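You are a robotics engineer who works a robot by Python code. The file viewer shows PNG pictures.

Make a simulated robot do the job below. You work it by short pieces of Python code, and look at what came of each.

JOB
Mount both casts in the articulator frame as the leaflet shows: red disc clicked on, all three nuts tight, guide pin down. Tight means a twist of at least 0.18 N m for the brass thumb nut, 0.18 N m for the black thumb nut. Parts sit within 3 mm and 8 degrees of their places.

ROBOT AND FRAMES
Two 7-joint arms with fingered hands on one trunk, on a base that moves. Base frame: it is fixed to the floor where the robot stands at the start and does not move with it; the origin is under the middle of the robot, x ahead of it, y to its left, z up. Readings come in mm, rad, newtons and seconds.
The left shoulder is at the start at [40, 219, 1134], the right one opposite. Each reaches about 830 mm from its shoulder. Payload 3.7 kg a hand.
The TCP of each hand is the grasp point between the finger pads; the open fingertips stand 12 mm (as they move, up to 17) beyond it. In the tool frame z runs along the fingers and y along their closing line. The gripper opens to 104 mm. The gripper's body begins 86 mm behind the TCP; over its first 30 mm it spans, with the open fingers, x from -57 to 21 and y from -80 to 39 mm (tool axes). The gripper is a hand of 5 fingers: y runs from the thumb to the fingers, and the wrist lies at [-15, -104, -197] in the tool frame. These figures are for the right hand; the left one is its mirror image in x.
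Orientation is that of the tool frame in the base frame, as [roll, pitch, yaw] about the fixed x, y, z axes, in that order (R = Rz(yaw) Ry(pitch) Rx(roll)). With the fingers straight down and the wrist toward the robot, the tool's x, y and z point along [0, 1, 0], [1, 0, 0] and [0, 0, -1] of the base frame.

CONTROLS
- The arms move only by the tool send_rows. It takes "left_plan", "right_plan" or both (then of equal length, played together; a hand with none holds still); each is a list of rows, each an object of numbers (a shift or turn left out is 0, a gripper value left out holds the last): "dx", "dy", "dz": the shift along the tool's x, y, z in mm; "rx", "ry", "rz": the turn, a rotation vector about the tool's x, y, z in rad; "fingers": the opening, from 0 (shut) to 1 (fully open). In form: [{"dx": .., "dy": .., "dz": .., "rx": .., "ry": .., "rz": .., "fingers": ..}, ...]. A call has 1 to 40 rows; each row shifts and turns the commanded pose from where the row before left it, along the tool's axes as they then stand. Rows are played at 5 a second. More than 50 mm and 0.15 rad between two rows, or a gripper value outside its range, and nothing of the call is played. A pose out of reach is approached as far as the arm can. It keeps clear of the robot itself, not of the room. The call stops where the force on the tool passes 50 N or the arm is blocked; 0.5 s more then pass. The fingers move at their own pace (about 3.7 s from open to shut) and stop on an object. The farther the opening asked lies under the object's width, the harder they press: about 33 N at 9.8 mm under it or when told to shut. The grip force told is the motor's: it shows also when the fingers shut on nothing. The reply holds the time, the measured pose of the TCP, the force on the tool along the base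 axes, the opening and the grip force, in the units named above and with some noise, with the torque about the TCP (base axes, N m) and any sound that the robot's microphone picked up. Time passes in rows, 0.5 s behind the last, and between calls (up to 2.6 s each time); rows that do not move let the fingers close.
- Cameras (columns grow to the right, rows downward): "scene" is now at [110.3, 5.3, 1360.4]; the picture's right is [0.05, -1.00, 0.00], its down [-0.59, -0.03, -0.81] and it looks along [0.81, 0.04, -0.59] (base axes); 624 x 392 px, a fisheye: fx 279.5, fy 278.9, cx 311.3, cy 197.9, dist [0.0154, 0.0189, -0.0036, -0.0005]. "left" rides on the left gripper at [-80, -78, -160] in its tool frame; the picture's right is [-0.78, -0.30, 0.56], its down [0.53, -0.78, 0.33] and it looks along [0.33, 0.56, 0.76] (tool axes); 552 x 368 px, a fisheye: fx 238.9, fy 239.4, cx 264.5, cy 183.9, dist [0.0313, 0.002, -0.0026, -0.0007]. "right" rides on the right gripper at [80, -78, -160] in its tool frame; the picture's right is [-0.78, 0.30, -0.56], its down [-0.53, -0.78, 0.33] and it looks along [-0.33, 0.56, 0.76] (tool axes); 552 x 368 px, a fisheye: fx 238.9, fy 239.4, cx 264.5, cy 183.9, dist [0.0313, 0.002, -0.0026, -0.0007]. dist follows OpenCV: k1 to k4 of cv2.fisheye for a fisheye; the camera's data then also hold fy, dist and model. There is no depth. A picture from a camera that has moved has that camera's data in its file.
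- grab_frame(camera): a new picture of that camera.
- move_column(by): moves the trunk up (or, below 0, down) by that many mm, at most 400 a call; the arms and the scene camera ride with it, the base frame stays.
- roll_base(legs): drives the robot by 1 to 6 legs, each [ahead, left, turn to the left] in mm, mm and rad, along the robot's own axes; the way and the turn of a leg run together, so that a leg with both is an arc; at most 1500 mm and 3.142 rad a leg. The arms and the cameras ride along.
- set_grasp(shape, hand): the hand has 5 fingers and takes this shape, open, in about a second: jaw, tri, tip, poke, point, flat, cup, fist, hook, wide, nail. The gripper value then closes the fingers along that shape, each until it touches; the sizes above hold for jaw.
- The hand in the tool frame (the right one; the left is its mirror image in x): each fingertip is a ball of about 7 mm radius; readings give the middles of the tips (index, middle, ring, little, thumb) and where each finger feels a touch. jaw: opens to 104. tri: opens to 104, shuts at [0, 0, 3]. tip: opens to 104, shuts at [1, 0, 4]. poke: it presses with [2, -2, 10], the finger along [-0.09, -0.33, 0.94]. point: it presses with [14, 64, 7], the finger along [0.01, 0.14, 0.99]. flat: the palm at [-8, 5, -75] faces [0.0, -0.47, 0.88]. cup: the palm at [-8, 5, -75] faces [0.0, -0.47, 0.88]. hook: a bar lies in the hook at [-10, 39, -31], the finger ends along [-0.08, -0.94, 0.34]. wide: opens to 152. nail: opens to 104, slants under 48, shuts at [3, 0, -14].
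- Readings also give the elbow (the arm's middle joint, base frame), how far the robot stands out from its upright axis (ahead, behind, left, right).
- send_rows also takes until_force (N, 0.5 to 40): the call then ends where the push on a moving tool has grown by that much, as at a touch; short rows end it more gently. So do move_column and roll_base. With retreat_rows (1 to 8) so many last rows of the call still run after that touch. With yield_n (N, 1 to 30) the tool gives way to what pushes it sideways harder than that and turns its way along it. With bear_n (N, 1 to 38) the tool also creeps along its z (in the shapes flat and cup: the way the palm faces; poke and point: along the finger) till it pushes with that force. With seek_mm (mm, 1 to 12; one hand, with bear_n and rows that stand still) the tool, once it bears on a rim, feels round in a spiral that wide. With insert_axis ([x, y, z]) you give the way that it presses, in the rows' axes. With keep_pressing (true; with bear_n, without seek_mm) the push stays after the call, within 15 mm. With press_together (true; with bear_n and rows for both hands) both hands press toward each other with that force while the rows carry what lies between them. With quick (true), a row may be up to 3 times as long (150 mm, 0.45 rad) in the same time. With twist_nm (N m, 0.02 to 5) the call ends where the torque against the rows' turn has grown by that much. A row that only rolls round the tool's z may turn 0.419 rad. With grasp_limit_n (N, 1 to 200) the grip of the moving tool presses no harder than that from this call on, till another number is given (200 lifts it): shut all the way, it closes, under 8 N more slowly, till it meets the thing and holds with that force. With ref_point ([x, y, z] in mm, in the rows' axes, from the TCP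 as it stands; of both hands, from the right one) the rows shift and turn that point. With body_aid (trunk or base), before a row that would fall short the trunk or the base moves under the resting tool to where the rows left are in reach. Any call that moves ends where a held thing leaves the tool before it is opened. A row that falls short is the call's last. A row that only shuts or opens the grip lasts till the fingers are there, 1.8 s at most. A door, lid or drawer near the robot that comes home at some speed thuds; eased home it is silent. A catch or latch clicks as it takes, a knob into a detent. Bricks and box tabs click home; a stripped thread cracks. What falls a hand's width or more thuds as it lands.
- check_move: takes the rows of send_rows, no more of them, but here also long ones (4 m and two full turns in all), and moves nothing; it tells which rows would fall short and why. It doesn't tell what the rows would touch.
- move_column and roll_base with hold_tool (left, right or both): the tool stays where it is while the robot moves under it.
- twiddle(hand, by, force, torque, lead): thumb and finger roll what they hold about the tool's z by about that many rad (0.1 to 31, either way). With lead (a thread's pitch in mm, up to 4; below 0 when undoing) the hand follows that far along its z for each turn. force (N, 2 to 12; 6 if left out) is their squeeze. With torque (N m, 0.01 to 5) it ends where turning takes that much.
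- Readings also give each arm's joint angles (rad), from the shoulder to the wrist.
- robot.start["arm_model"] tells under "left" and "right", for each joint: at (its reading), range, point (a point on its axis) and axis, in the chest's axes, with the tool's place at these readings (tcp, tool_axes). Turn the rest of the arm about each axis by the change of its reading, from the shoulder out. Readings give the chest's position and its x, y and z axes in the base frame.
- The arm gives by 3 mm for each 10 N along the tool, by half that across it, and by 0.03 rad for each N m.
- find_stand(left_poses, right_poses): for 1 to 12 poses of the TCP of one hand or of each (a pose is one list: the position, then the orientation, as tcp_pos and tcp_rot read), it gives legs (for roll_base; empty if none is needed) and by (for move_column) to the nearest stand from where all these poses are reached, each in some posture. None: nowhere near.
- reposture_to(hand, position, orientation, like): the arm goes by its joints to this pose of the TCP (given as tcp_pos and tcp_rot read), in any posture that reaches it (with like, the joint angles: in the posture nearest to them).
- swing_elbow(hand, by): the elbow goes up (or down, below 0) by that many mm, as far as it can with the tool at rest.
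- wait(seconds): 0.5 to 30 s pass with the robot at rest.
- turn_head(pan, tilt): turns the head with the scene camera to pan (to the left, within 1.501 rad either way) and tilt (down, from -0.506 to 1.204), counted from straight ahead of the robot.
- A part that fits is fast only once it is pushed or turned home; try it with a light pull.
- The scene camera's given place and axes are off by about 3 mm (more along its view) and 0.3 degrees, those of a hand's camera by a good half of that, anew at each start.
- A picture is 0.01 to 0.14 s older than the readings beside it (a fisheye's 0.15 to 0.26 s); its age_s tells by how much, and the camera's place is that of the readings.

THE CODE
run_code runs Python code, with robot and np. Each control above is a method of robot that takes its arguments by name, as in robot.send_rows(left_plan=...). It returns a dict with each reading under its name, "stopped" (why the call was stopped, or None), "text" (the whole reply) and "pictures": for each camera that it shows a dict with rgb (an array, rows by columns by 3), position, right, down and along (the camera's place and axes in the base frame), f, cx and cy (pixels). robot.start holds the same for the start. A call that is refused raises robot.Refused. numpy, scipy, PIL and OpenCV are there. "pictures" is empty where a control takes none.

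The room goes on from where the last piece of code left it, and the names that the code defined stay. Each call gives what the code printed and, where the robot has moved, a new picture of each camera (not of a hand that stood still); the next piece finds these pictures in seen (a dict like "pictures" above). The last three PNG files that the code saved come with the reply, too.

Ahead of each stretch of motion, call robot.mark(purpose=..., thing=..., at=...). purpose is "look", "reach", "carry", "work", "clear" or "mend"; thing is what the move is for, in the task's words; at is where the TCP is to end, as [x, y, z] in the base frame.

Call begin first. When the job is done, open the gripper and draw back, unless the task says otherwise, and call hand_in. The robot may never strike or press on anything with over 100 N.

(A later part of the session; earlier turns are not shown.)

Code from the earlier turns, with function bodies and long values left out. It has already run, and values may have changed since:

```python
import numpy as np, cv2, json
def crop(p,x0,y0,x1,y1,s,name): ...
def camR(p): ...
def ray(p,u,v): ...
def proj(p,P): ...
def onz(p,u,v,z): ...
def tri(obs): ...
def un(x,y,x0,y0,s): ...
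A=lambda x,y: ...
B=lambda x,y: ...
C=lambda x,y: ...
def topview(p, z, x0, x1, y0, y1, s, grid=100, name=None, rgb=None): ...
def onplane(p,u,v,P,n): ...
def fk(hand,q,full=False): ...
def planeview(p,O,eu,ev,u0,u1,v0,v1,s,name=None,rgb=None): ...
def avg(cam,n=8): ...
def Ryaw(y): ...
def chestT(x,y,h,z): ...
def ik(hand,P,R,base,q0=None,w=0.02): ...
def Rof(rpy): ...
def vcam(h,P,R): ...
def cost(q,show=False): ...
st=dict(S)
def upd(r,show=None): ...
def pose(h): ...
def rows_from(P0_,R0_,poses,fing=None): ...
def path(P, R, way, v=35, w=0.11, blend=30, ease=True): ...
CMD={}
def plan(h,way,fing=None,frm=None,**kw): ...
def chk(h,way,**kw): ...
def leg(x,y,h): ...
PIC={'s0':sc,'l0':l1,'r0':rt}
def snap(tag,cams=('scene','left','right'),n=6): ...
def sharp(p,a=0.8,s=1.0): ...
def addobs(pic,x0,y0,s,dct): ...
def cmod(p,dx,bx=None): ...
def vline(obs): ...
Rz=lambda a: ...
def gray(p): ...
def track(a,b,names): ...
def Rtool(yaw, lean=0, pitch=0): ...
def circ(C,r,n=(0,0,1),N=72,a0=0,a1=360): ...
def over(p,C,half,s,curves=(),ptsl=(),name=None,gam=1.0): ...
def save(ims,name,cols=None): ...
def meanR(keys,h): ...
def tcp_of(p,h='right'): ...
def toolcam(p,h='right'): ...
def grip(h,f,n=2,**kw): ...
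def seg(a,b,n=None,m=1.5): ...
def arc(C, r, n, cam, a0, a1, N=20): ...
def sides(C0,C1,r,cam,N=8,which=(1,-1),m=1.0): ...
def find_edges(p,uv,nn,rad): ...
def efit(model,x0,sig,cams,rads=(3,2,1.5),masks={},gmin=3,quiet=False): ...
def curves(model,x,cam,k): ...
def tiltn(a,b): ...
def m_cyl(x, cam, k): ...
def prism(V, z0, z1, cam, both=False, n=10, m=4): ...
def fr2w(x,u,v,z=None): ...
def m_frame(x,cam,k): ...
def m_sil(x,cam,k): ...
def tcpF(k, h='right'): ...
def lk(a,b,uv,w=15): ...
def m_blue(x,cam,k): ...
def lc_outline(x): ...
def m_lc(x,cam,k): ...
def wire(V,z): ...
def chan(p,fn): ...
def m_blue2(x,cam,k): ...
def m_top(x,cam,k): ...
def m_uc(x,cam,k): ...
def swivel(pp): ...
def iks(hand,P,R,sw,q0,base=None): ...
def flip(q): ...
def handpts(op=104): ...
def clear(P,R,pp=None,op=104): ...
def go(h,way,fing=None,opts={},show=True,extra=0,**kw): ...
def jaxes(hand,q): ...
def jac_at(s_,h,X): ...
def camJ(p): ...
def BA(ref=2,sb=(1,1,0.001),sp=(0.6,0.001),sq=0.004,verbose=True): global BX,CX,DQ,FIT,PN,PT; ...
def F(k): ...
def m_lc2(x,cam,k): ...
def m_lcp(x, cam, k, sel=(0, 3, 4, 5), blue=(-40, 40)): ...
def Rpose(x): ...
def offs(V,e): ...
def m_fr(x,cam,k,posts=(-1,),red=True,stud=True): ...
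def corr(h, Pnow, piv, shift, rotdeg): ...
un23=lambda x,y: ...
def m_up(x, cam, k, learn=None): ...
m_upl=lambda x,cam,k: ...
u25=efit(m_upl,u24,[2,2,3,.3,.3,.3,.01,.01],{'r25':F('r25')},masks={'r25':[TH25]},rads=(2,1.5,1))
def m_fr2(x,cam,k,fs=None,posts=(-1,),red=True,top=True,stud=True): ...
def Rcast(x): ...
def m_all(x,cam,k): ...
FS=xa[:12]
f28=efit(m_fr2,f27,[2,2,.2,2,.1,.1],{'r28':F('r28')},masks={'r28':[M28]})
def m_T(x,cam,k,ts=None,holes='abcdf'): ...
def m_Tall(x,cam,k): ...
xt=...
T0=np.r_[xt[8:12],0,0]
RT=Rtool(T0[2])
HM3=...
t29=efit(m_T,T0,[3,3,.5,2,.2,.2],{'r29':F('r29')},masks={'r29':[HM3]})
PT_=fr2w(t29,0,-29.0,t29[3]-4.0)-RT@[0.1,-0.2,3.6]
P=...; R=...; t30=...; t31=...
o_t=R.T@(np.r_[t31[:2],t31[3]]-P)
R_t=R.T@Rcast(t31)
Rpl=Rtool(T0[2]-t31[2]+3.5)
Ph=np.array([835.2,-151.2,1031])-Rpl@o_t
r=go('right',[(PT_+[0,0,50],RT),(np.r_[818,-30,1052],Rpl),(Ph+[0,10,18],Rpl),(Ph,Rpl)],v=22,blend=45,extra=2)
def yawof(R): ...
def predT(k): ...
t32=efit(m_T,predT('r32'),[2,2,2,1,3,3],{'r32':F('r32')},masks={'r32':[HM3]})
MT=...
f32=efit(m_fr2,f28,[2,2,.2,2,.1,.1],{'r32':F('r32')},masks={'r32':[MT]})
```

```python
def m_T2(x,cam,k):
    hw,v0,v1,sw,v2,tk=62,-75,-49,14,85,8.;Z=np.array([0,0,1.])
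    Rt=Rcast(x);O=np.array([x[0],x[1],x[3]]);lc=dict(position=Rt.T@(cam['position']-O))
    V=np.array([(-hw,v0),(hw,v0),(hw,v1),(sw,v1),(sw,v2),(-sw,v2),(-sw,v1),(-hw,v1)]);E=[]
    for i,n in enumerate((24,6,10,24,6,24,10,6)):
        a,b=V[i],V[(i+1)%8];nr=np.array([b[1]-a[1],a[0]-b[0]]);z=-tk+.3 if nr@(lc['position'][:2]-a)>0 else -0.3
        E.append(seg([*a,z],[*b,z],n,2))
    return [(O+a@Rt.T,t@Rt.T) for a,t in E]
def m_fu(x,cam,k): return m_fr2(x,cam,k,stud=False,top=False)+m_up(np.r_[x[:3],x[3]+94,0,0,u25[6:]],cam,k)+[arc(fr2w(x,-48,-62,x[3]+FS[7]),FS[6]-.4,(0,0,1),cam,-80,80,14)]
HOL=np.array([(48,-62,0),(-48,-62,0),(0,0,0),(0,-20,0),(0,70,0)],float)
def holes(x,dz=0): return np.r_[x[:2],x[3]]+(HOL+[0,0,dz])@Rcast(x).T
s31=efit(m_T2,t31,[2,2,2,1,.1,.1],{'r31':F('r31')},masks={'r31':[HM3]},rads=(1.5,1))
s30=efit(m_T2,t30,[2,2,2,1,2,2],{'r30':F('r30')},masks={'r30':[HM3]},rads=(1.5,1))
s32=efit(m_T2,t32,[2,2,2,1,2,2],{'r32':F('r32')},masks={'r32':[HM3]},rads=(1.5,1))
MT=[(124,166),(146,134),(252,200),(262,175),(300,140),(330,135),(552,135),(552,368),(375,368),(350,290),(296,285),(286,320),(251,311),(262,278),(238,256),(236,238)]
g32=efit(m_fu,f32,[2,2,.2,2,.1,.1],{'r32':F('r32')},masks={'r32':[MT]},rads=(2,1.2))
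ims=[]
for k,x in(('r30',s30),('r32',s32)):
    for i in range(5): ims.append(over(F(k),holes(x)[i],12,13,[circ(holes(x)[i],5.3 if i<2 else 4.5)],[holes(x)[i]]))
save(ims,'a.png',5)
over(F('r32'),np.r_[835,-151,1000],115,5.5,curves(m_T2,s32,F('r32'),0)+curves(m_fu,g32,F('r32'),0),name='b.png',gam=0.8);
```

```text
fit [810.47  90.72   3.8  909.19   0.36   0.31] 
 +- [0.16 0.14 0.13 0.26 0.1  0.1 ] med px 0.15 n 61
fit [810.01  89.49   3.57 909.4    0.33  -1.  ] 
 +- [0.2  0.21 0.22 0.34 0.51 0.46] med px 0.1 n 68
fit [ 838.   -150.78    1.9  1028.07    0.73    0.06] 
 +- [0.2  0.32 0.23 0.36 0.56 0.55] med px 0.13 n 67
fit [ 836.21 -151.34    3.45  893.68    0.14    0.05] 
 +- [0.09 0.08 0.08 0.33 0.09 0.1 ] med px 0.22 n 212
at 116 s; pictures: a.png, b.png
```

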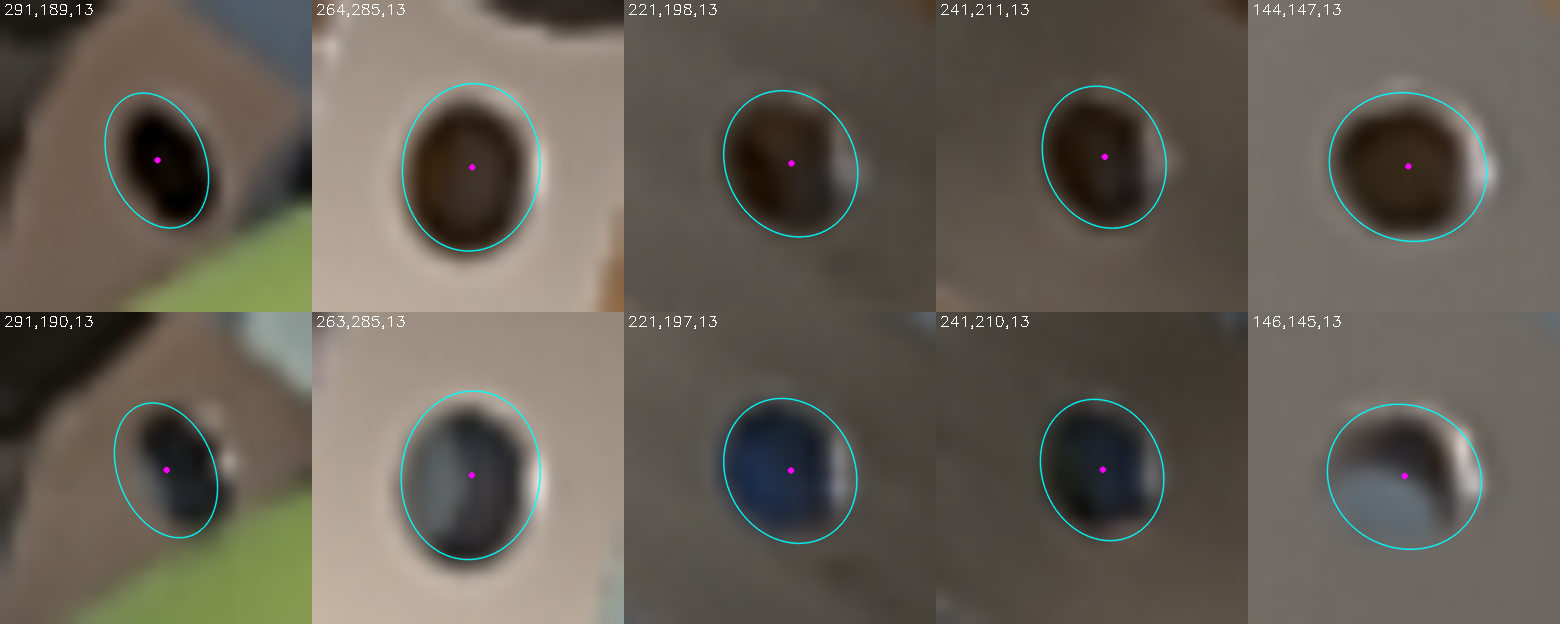

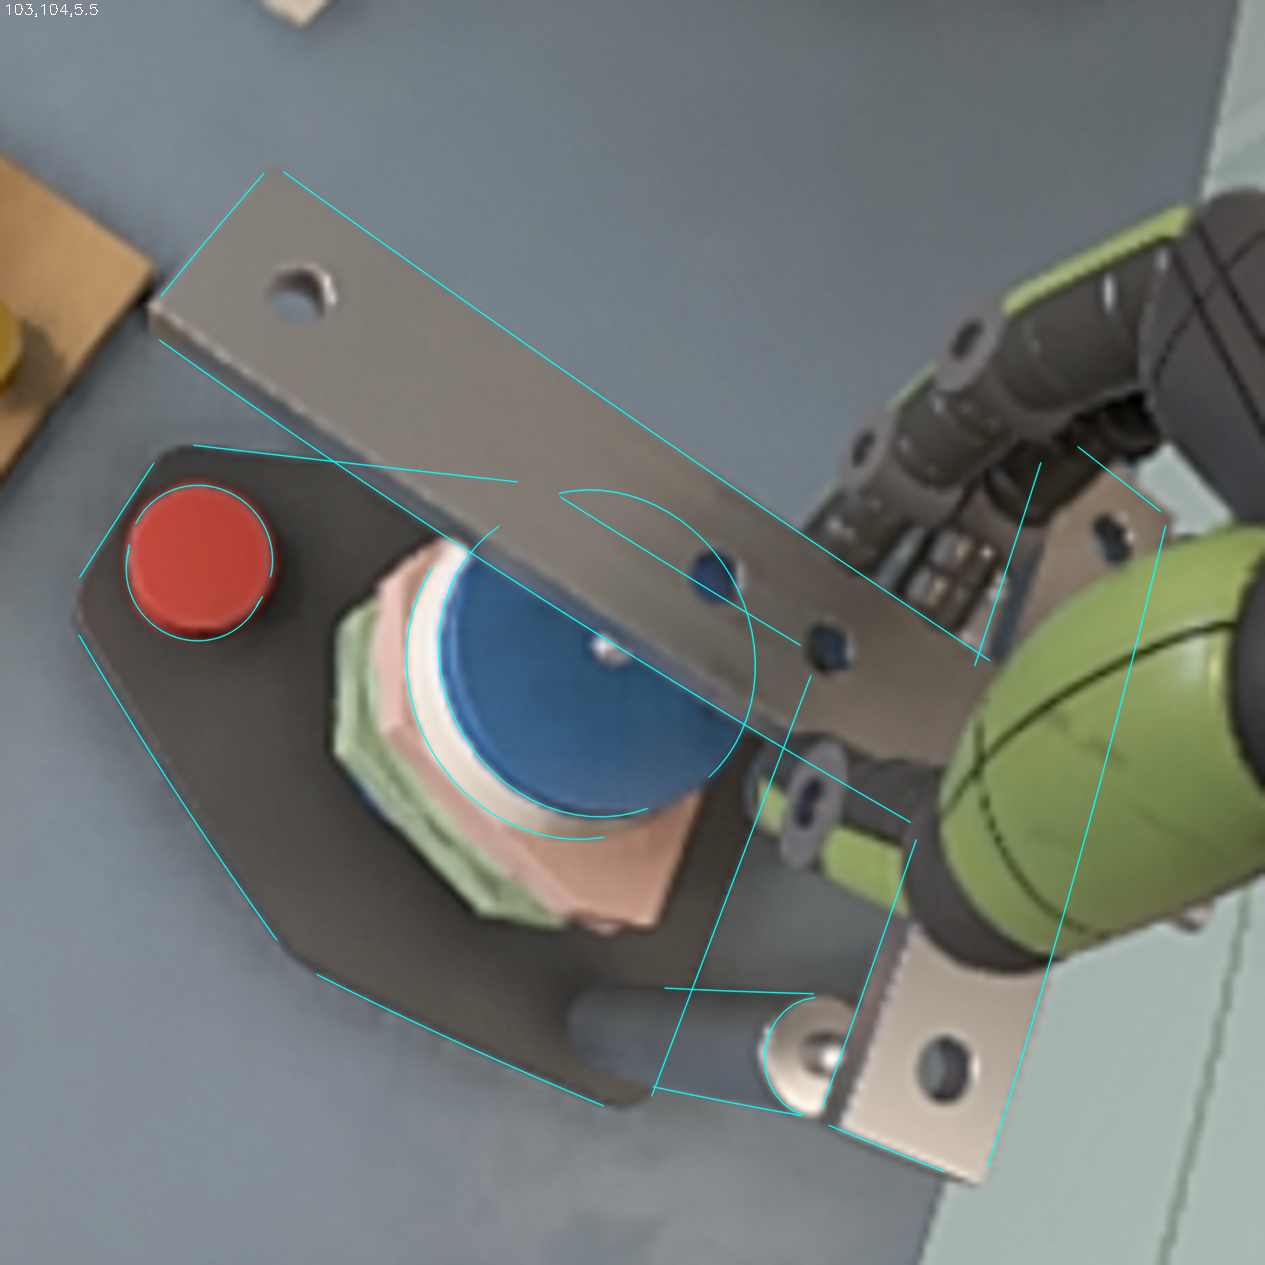

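```python
P,R=tcpF('r32')
Pc,Rc2=corr('right',P,np.array([837.8,-150.25,1023.7]),np.array([-1.4,-1.0,-5]),[1.2,-0.5,2.27])
r=go('right',[(Pc,Rc2)],v=2.5,w=0.02,extra=2)
snap('33',('right',))
g33=efit(m_fu,g32,[2,2,.2,2,.1,.1],{'r33':F('r33')},masks={'r33':[MT]})
x0=predT('r33');x0[2]=3.5;x0[4:]=0;x0[0]+=1.1;x0[3]-=1
t33=efit(m_T,x0,[2,2,2,1,3,3],{'r33':F('r33')},masks={'r33':[HM3]},rads=(2,1.5))
s33=efit(m_T2,t33,[2,2,2,1,2,2],{'r33':F('r33')},masks={'r33':[HM3]},rads=(1.5,1))
print(t33-g33,s33+t30-s30-g33)
over(F('r33'),np.r_[835,-151,1000],115,5.5,curves(m_T,t33,F('r33'),0)+curves(m_fu,g33,F('r33'),0),name='b.png',gam=0.8);
```

```text
time: 117.3
right_tcp_pos: [837.8, -177.0, 1024.0]
right_tcp_rot: [3.13, -0.024, 1.664]
right_wrist_force: [-0.1, 0.8, -1.5]
right_mean force: [0.04, 0.63, -1.31]
right_torque: [-0.05, -0.01, 0.01]
right_opening: 20.0
right_grasp_force: 28.1
right_shape: tri
right_fingertips: [[9.2, 17.8, 3.9], [-9.2, 16.8, 4.2], [-24.6, -3.9, -65.1], [-36.8, -4.8, -70.1], [-0.4, -18.8, 2.7]]
right_touch: [[9.8, 13.1, 4.3], [-9.0, 12.8, 4.2], -, -, [0.3, -15.1, 3.0]]
right_joint angles: [1.548, 0.815, -1.438, 1.351, 1.26, -1.073, 0.487]
right_elbow: [467.7, -332.6, 1193.4]
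right joints allow a turn about the tool's z of: [1.92, -1.222]
robot x, y, heading: [204.3, 106.7, -0.013]
chest position: [205.1, 107.4, 1192.6]
5 rows; err [ 1.69  2.63 -1.21] [ 0.22 -0.06  0.32] stopped: None
fit [ 835.95 -151.19    3.46  894.31    0.23    0.05] 
 +- [0.1  0.08 0.08 0.36 0.08 0.1 ] med px 0.21 n 209
fit [ 836.51 -151.54    4.13 1023.73    0.47    0.32] 
 +- [0.13 0.14 0.17 0.25 0.37 0.41] med px 0.24 n 114
fit [ 836.73 -151.9     5.01 1024.25    0.9    -1.13] 
 +- [0.21 0.27 0.25 0.36 0.58 0.59] med px 0.16 n 62
[  0.56  -0.35   0.67 129.42   0.24   0.27] [  0.65  -0.39   0.9  129.41   0.45  -0.08]
at 117 s; pictures: scene, right, b.png
```

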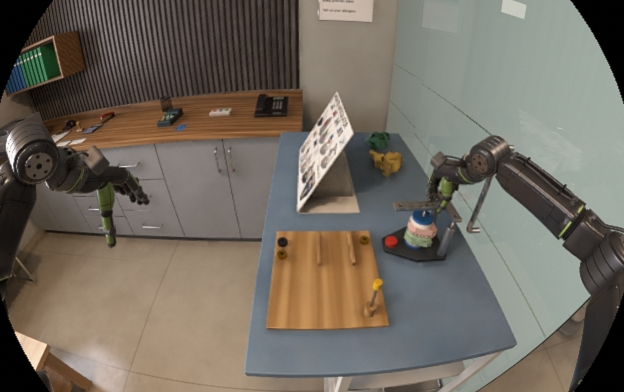

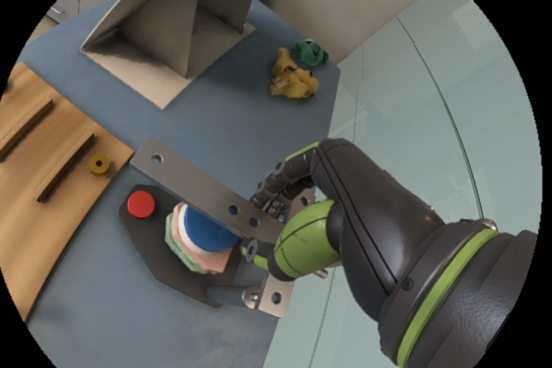

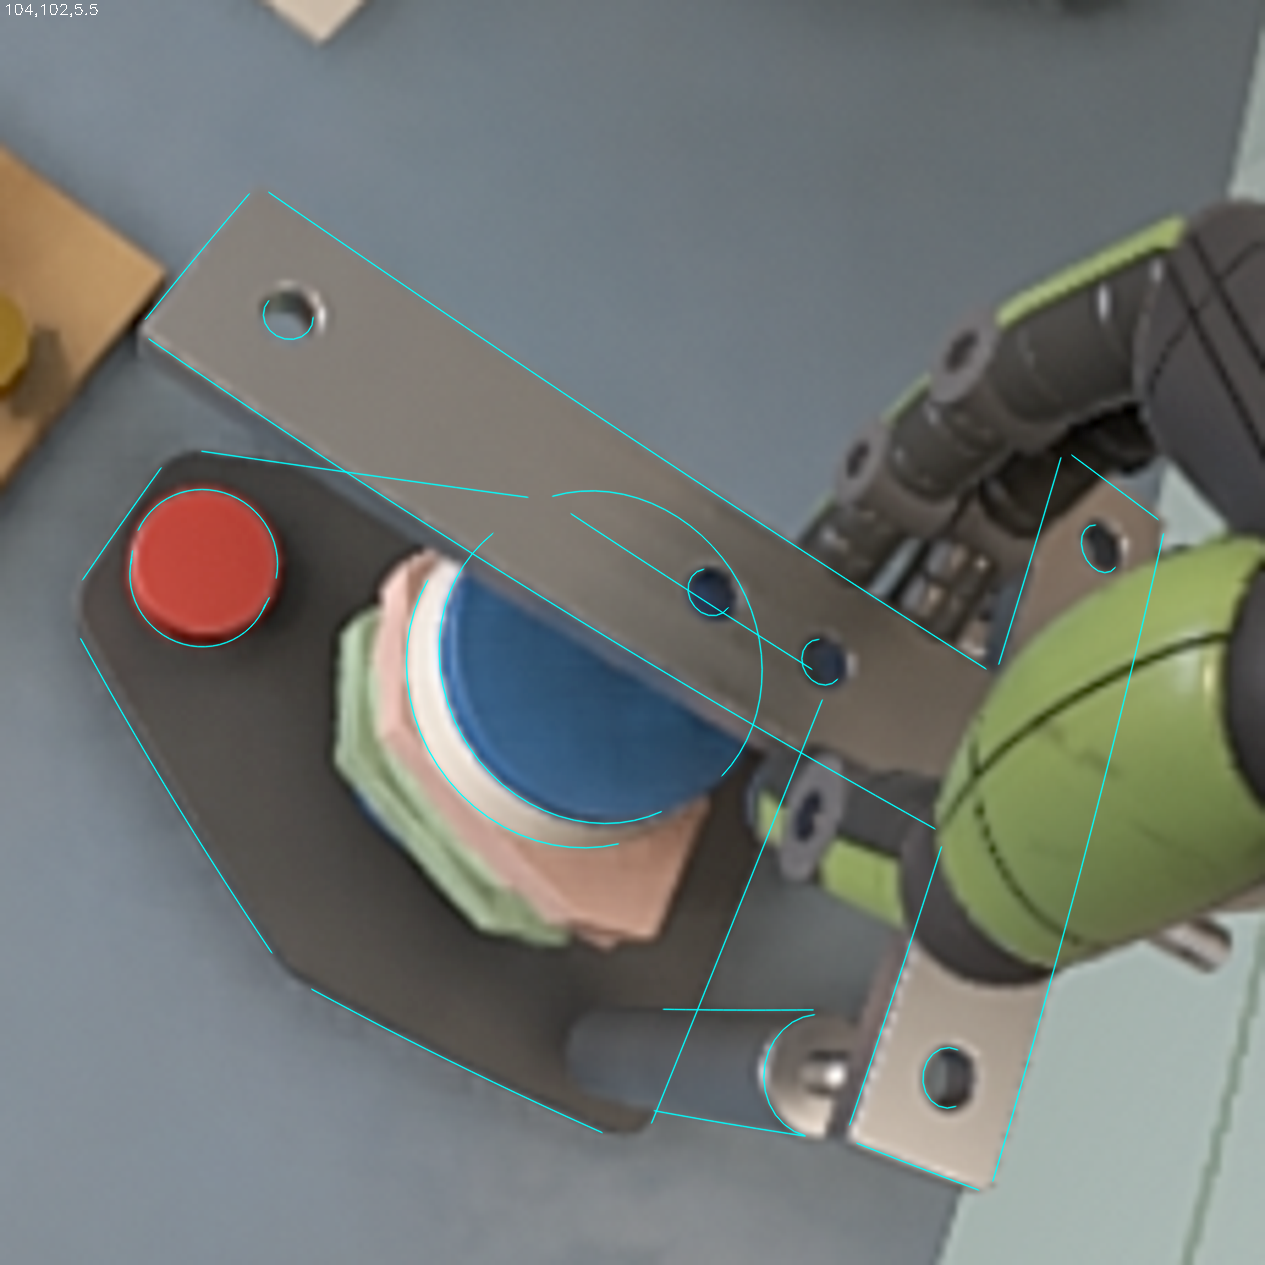

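```python
P,R=tcpF('r33')
Pc,Rc2=corr('right',P,np.array([836.55,-151.55,1019.7]),np.array([-0.25,0.4,0]),[0.1,-0.2,-0.65])
r=go('right',[(Pc-[0,0,2.5],Rc2),(Pc-[0,0,22],Rc2)],v=1.5,w=0.01,blend=1,opts=dict(until_force=3),extra=2)
snap('34',('right',))
g34=efit(m_fu,g33,[2,2,.2,2,.1,.1],{'r34':F('r34')},masks={'r34':[MT]})
x0=predT('r34');x0[2]=3.5;x0[4:]=0;x0[0]+=1.1;x0[3]-=1
t34=efit(m_T,x0,[2,2,2,1,3,3],{'r34':F('r34')},masks={'r34':[HM3]})
print(t34-g34)
over(F('r34'),np.r_[835,-151,1000],115,5.5,[],name='b.png',gam=0.8);
```

```text
time: 122.0
right_tcp_pos: [836.1, -176.1, 1001.5]
right_tcp_rot: [3.123, -0.031, 1.653]
right_wrist_force: [-0.5, -0.8, -0.7]
right_mean force: [-0.62, -0.77, -1.13]
right_torque: [-0.01, 0.01, -0.07]
right_opening: 20.0
right_grasp_force: 27.8
right_shape: tri
right_fingertips: [[9.2, 17.8, 3.9], [-9.2, 16.8, 4.2], [-24.6, -3.9, -65.1], [-36.8, -4.8, -70.1], [-0.4, -18.8, 2.7]]
right_touch: [[8.0, 13.2, 3.4], [-9.0, 13.1, 3.4], -, -, [-0.4, -15.1, 3.6]]
right_joint angles: [1.503, 0.824, -1.443, 1.368, 1.223, -1.026, 0.522]
right_elbow: [467.0, -336.3, 1182.4]
right joints allow a turn about the tool's z of: [1.92, -1.222]
robot x, y, heading: [204.3, 106.7, -0.013]
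chest position: [205.1, 107.1, 1192.6]
17 rows; err [ 0.56  3.16 -1.67] [ 0.55 -0.23  0.33] stopped: None
fit [ 836.09 -151.83    3.54  893.85    0.29    0.06] 
 +- [0.1  0.08 0.09 0.3  0.09 0.1 ] med px 0.17 n 184
fit [ 837.27 -151.73    3.82 1001.77   -0.62    0.19] 
 +- [0.13 0.15 0.17 0.26 0.37 0.4 ] med px 0.18 n 114
[  1.18   0.11   0.28 107.92  -0.91   0.13]
at 122 s; pictures: scene, right, b.png
```

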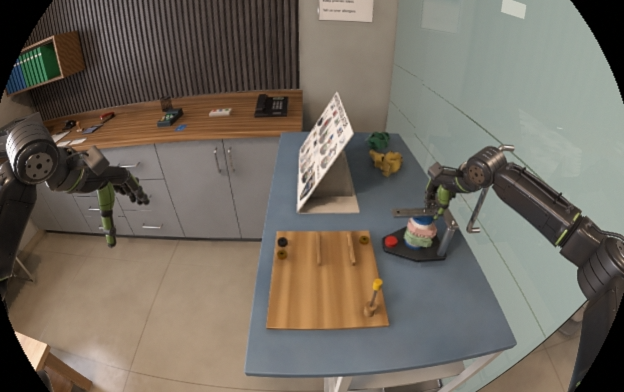

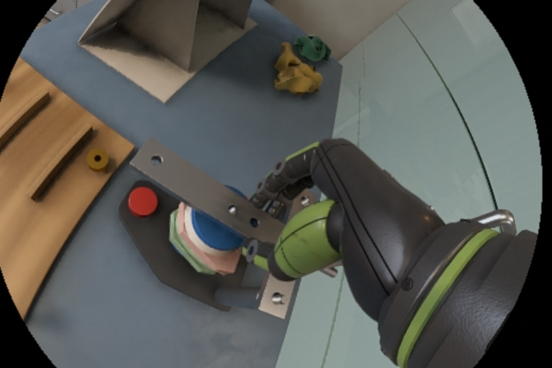

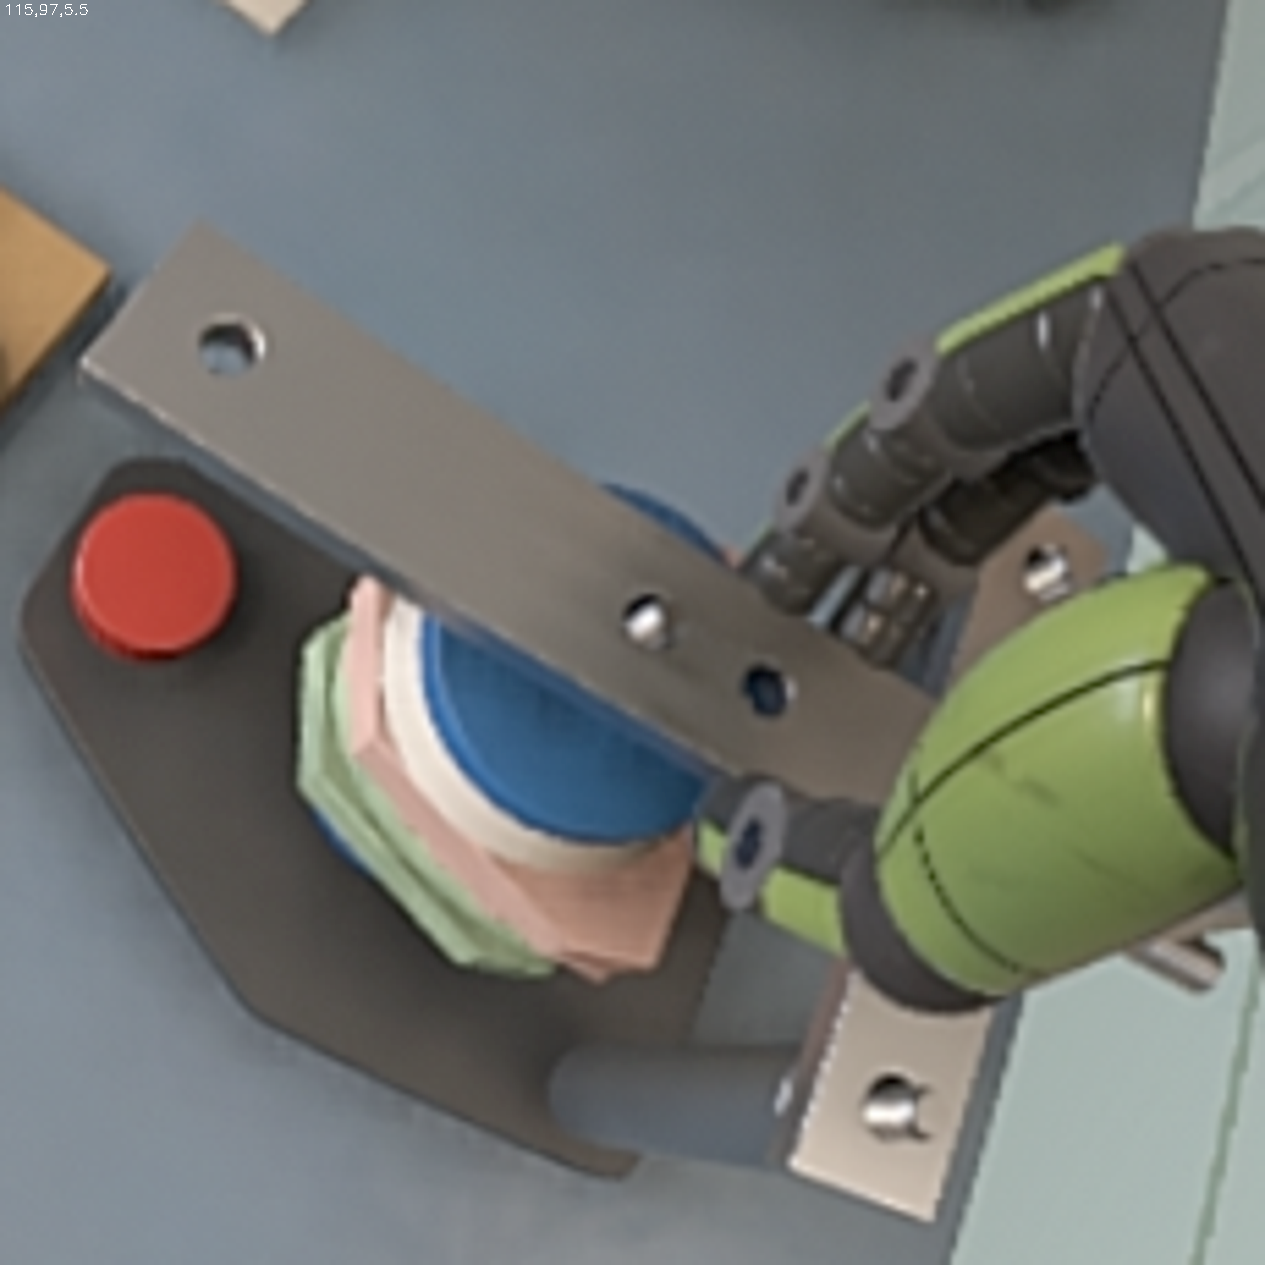

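```python
Pd=CMD['right'][0]+[-0.6,-0.2,-6]
r=go('right',[(Pd,Rc2)],v=0.8,ease=False,opts=dict(until_force=2.5),extra=2)
r=upd(robot.wait(seconds=0.5),'right')
snap('35',('right',))
g35=efit(m_fu,g34,[2,2,.2,2,.1,.1],{'r35':F('r35')},masks={'r35':[MT]})
x0=predT('r35');x0[2]=3.5;x0[4:]=0;x0[0]+=1.1;x0[3]-=1
t35=efit(m_T,x0,[2,2,2,1,3,3],{'r35':F('r35')},masks={'r35':[HM3]})
print(t35-g35)
over(F('r35'),np.r_[835,-151,1000],115,5.5,[],name='b.png',gam=0.8);
```

```text
time: 123.7
right_tcp_pos: [836.1, -176.8, 999.9]
right_tcp_rot: [3.123, -0.031, 1.653]
right_wrist_force: [-0.8, -0.3, -1.0]
right_torque: [-0.01, -0.01, 0.02]
right_opening: 20.0
right_grasp_force: 28.2
right_shape: tri
right_fingertips: [[9.2, 17.8, 3.9], [-9.6, 17.3, 3.8], [-24.6, -3.9, -65.1], [-36.8, -4.8, -70.1], [-0.4, -18.8, 2.7]]
right_touch: [[9.3, 12.6, 3.7], [-10.5, 12.3, 3.0], -, -, [-0.1, -14.6, 3.3]]
right_joint angles: [1.497, 0.824, -1.442, 1.368, 1.222, -1.025, 0.52]
right_elbow: [464.5, -333.9, 1182.1]
right joints allow a turn about the tool's z of: [1.92, -1.222]
robot x, y, heading: [204.3, 106.8, -0.013]
chest position: [204.9, 107.2, 1192.6]
stopped in row 6 (right hand): the force on the tool changed by as much as was asked; the commanded pose now lies on the row's line, as far along as the tool got
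8 rows; err [1.16 2.66 2.73] [ 0.55 -0.23  0.33] stopped: stopped in row 6 (right hand): the force on the tool changed by as much as was asked; the commanded pose now lies on the row's line, as far along as the tool got
time: 124.2
right_tcp_pos: [836.3, -176.8, 1000.0]
right_tcp_rot: [3.123, -0.031, 1.653]
right_wrist_force: [-0.7, 0.1, -0.8]
right_mean force: [-0.48, -0.44, -1.17]
right_torque: [-0.02, -0.02, -0.01]
right_opening: 20.0
right_grasp_force: 27.8
right_shape: tri
right_fingertips: [[9.2, 17.8, 3.9], [-9.6, 17.3, 3.8], [-24.6, -3.9, -65.1], [-36.8, -4.8, -70.1], [-0.4, -18.8, 2.7]]
right_touch: [[8.7, 12.7, 3.1], [-9.6, 13.2, 2.7], -, -, [-0.2, -14.9, 2.7]]
right_joint angles: [1.497, 0.824, -1.442, 1.368, 1.222, -1.025, 0.52]
right_elbow: [464.5, -333.9, 1182.1]
robot x, y, heading: [204.3, 106.8, -0.013]
chest position: [205.0, 107.3, 1192.6]
fit [ 835.18 -150.26    3.46  894.84    0.33    0.04] 
 +- [0.1  0.08 0.09 0.27 0.09 0.1 ] med px 0.18 n 186
fit [ 835.53 -150.      3.53 1000.72   -0.6    -0.13] 
 +- [0.13 0.14 0.17 0.24 0.36 0.39] med px 0.17 n 114
[  0.35   0.26   0.07 105.88  -0.93  -0.17]
at 124 s; pictures: scene, b.png
```

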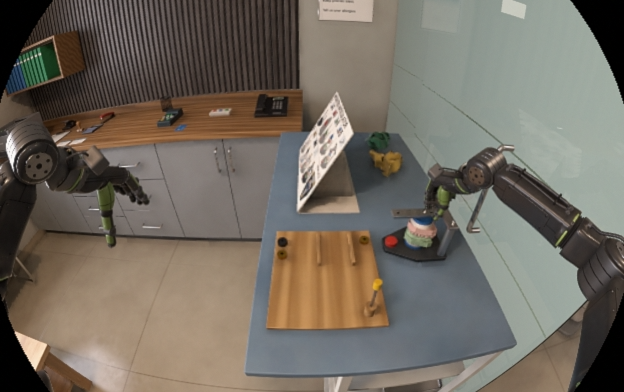

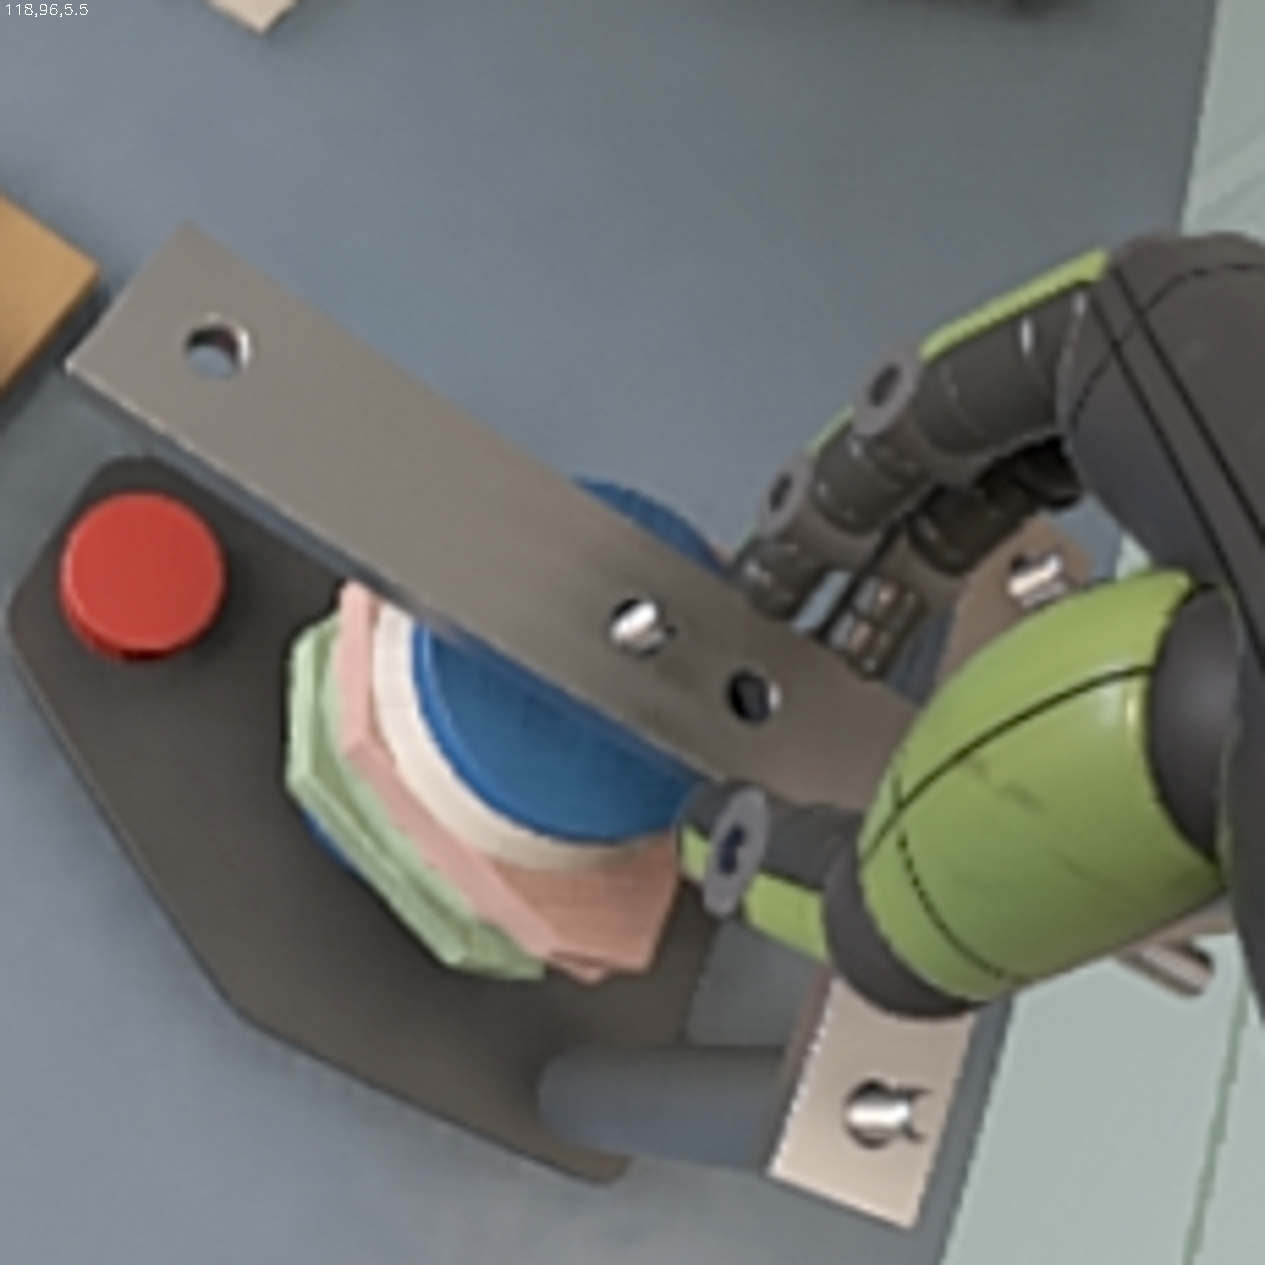

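```python
CMD['right']=(np.r_[Pd[:2]+[0.3,0.1],1001.3],Rc2)
r=go('right',[(np.r_[Pd[:2]+[0.3,0.1],999.1],Rc2)],v=0.8,ease=False,extra=3)
robot.mark(purpose='clear',thing='T-shaped upper arm',at=[835,-175,1045])
r=grip('right',0.37,n=1)
assert st['right_opening']>35
r=go('right',[((835,-176,1045),Rtool(4))],v=16,extra=1)
snap('36',('right','scene'))
MT2=[(100,185),(125,155),(225,212),(252,200),(262,175),(300,140),(330,135),(552,135),(552,368),(375,368),(350,290),(275,285),(255,318),(222,305),(232,262),(215,247)]
g36=efit(m_fr2,g35*[1,1,1,1,0,0],[2,2,.2,2,.1,.1],{'r36':F('r36')},masks={'r36':[MT2]})
t36=efit(m_T,g36+[0,0,0,103,0,0],[2,2,2,2,3,3],{'r36':F('r36')},masks={'r36':[HM3]})
print(t36-g36)
over(F('r36'),np.r_[835,-151,1000],100,6.5,curves(m_T,t36,F('r36'),0)[:8]+curves(m_fr2,g36,F('r36'),0)[:6],name='b.png',gam=0.8);
crop(sharp(PIC['s36']),375,180,475,270,10,'a.png')
```

```text
time: 125.5
right_tcp_pos: [836.6, -176.7, 999.6]
right_tcp_rot: [3.122, -0.031, 1.653]
right_wrist_force: [-0.9, 0.0, 2.1]
right_mean force: [-0.17, -0.39, 1.49]
right_torque: [0.05, -0.06, -0.01]
right_opening: 20.5
right_grasp_force: 28.0
right_shape: tri
right_fingertips: [[9.2, 17.8, 3.9], [-9.6, 17.3, 3.8], [-24.6, -3.9, -65.1], [-36.8, -4.8, -70.1], [-0.2, -20.8, 2.5]]
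right_touch: [[9.1, 13.9, 5.2], [-9.5, 12.6, 3.2], -, -, [-0.3, -15.1, 3.2]]
right_joint angles: [1.496, 0.822, -1.442, 1.365, 1.22, -1.021, 0.52]
right_elbow: [464.5, -333.9, 1182.1]
right joints allow a turn about the tool's z of: [1.92, -1.222]
robot x, y, heading: [204.3, 106.7, -0.013]
chest position: [204.9, 106.5, 1192.5]
3 rows; err [1.36 2.66 0.5 ] [ 0.55 -0.29  0.33] stopped: None
time: 127.0
right_tcp_pos: [837.2, -175.5, 999.5]
right_tcp_rot: [3.123, -0.031, 1.653]
right_wrist_force: [0.4, -0.8, -1.2]
right_mean force: [-0.33, -0.28, 0.99]
right_torque: [0.0, 0.0, -0.02]
right_opening: 39.4
right_grasp_force: 0.0
right_shape: tri
right_fingertips: [[8.6, 27.2, 3.1], [-8.6, 25.3, 3.9], [-24.7, -6.6, -56.3], [-36.5, -9.1, -63.0], [-0.2, -27.3, 3.1]]
right_joint angles: [1.494, 0.822, -1.442, 1.365, 1.22, -1.021, 0.52]
right_elbow: [467.8, -336.1, 1180.6]
right joints allow a turn about the tool's z of: [1.92, -1.222]
robot x, y, heading: [204.3, 106.8, -0.013]
chest position: [205.3, 106.7, 1192.4]
time: 128.5
right_tcp_pos: [836.3, -171.4, 1044.2]
right_tcp_rot: [3.134, -0.008, 1.645]
right_wrist_force: [0.6, 0.6, -0.5]
right_torque: [-0.03, -0.03, -0.01]
right_opening: 39.7
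right_grasp_force: 0.1
right_shape: tri
right_fingertips: [[8.6, 27.2, 3.1], [-8.6, 25.3, 3.9], [-24.8, -6.3, -56.9], [-36.8, -8.2, -61.7], [-0.2, -27.3, 3.1]]
right_joint angles: [1.574, 0.798, -1.414, 1.36, 1.239, -1.141, 0.515]
right_elbow: [470.9, -329.1, 1198.5]
right joints allow a turn about the tool's z of: [1.745, -1.222]
robot x, y, heading: [204.3, 106.7, -0.013]
chest position: [205.3, 106.7, 1192.4]
5 rows; err [ 1.3  4.6 -0.8] [ 0.49 -0.4   0.25] stopped: None
fit [ 835.65 -151.63    3.5   894.93    0.02    0.  ] 
 +- [0.17 0.15 0.13 1.02 0.1  0.1 ] med px 0.23 n 80
fit [ 835.39 -151.41    3.69  997.21    0.04    0.72] 
 +- [0.16 0.16 0.18 0.37 0.38 0.5 ] med px 0.22 n 131
[ -0.26   0.23   0.19 102.28   0.03   0.72]
at 129 s; pictures: scene, right, b.png, a.png
```

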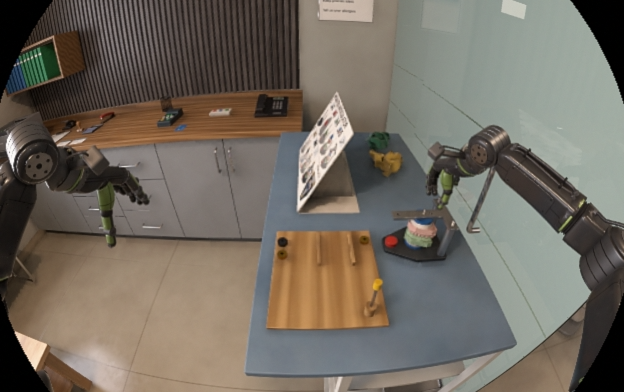

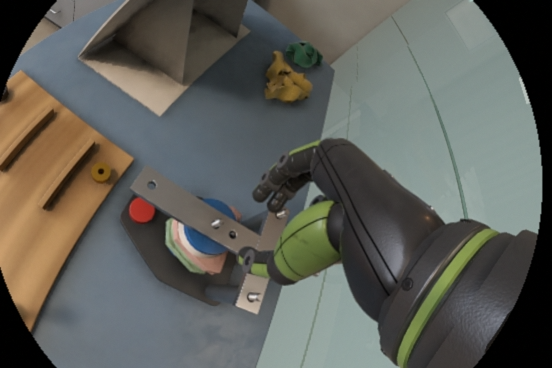

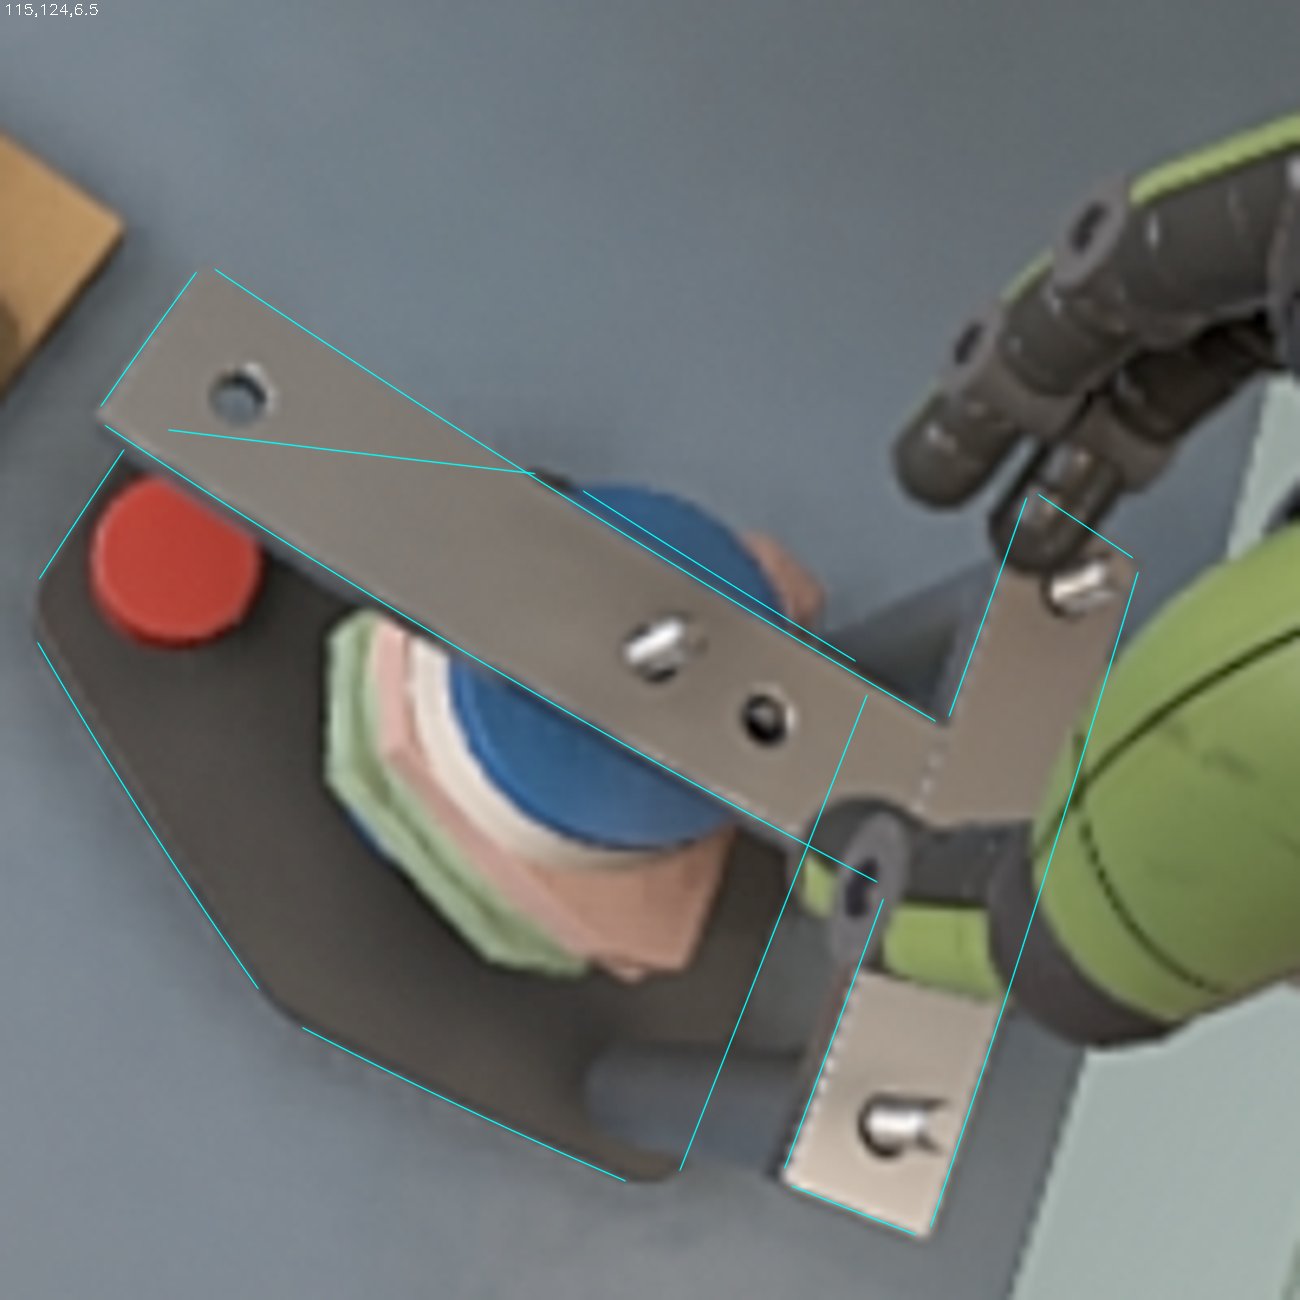

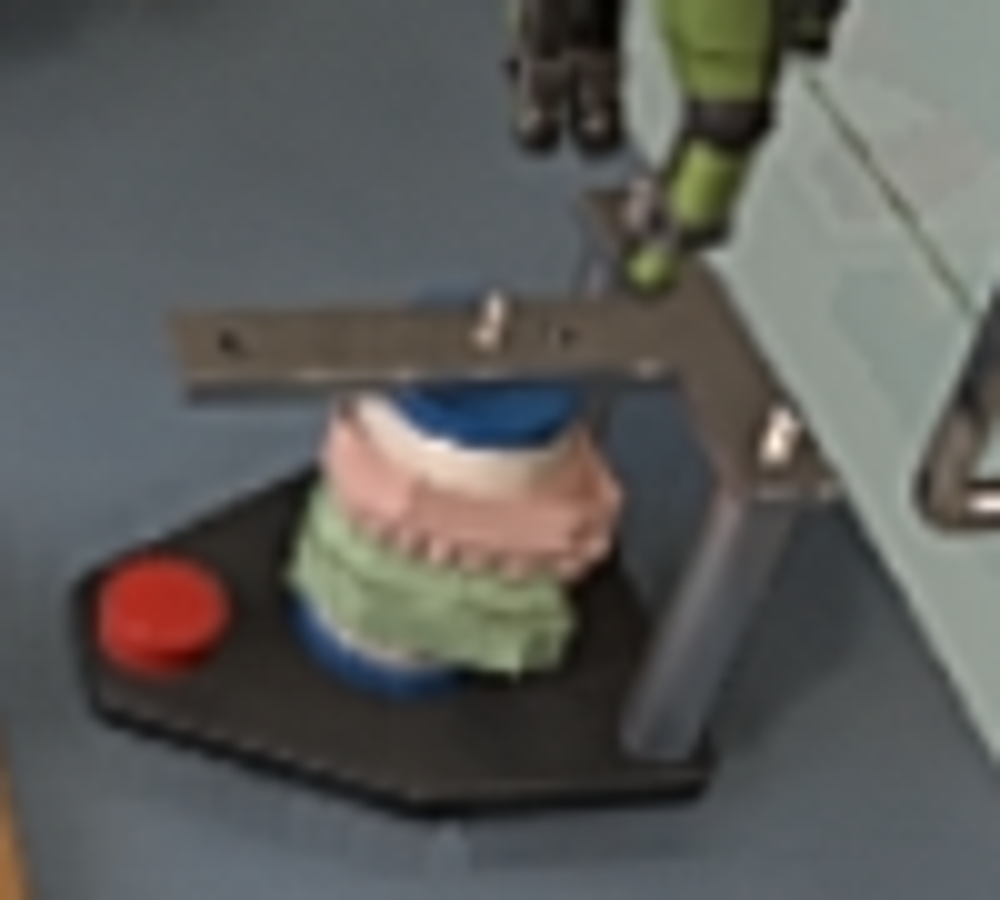

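```python
def m_nut(x,cam,k): # top centre, radius, height, tilt, hole radius
    C=x[:3];n=tiltn(x[5],x[6]);Bc=C-n*x[4]
    return [arc(C,x[3],n,cam,95,265,30),arc(Bc,x[3],n,cam,-85,85,30)]+sides(Bc,C,x[3],cam,5)+[arc(C,x[7],n,cam,0,345,24)]
for k in('r8','r11','r19','r20','r33'):
    n2=efit(m_nut,np.r_[PT['brass2'],13,13.5,0,0,3.8],[2,2,.5,1,1.5,.01,.01,.5],{k:F(k)},quiet=True);print(k,n2)
for k in('r24','r29','r30'):
    n1=efit(m_nut,np.r_[PT['brass1'],13,13.5,0,0,3.8],[2,2,.5,1,1.5,.01,.01,.5],{k:F(k)},quiet=True);print(k,n1)
    nb=efit(m_nut,np.r_[PT['black'],13,13.5,0,0,3],[2,2,.5,1,1.5,.01,.01,.5],{k:F(k)},quiet=True);print(k,nb)
ims=[over(F('r20'),n2[:3],28,9,curves(m_nut,n2,F('r20'),0)),over(F('r30'),n1[:3],28,9,curves(m_nut,n1,F('r30'),0)),over(F('r30'),nb[:3],28,9,curves(m_nut,nb,F('r30'),0))]
for k,O in(('r20',fr2w([835.2,-150.7,3.55],-48,-62,989.6)),('r19',fr2w([835.15,-151.1,3.55],-48,-62,990)),('r7',np.r_[675,144,937.5])):
    cam=F(k);a=cam['position']-O;a[2]=0;a/=np.linalg.norm(a);b=np.cross([0,0,1],a)
    im=planeview(cam,O+a*3.5,b,np.array([0,0,1.]),-10,10,-2,26,18,rgb=sharp(cam,1.2));ims.append(im)
    pr=im[18*4:18*18,150:210].astype(float).mean((1,2));pr-=cv2.GaussianBlur(pr[:,None],(0,0),20).ravel();pr*=np.hanning(len(pr));sp_=np.abs(np.fft.rfft(pr,8192));fq=np.fft.rfftfreq(8192,1/18);sp_[fq<0.3]=0;print(k,'pitch',1/fq[sp_.argmax()])
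save(ims,'a.png',3)
```

```text
r8 [837.46  -8.49 902.55  12.56  10.23  -0.     0.     3.98]
r11 [839.11  -9.67 902.68  12.66  16.23  -0.    -0.     4.  ]
r19 [838.35  -9.06 902.57  12.63  10.38  -0.    -0.     4.01]
r20 [837.82  -8.85 902.6   12.61  15.72  -0.    -0.     4.04]
r33 [839.16  -9.08 902.57  12.44  11.04  -0.    -0.     3.87]
r24 [779.04 203.75 901.87  12.53  10.53  -0.     0.     3.79]
r24 [823.91 208.26 902.44  13.08  11.01   0.     0.     2.61]
r29 [778.6  203.56 901.79  12.58  10.76   0.    -0.     4.02]
r29 [823.13 208.03 902.32  13.09  11.48   0.    -0.     2.9 ]
r30 [778.98 203.36 901.79  12.55  10.64   0.    -0.     4.09]
r30 [823.47 207.79 902.33  13.18  11.18   0.     0.     3.  ]
r20 pitch 1.3191626409017714
r19 pitch 1.978743961352657
r7 pitch 2.9173789173789175
at 129 s; pictures: a.png
```

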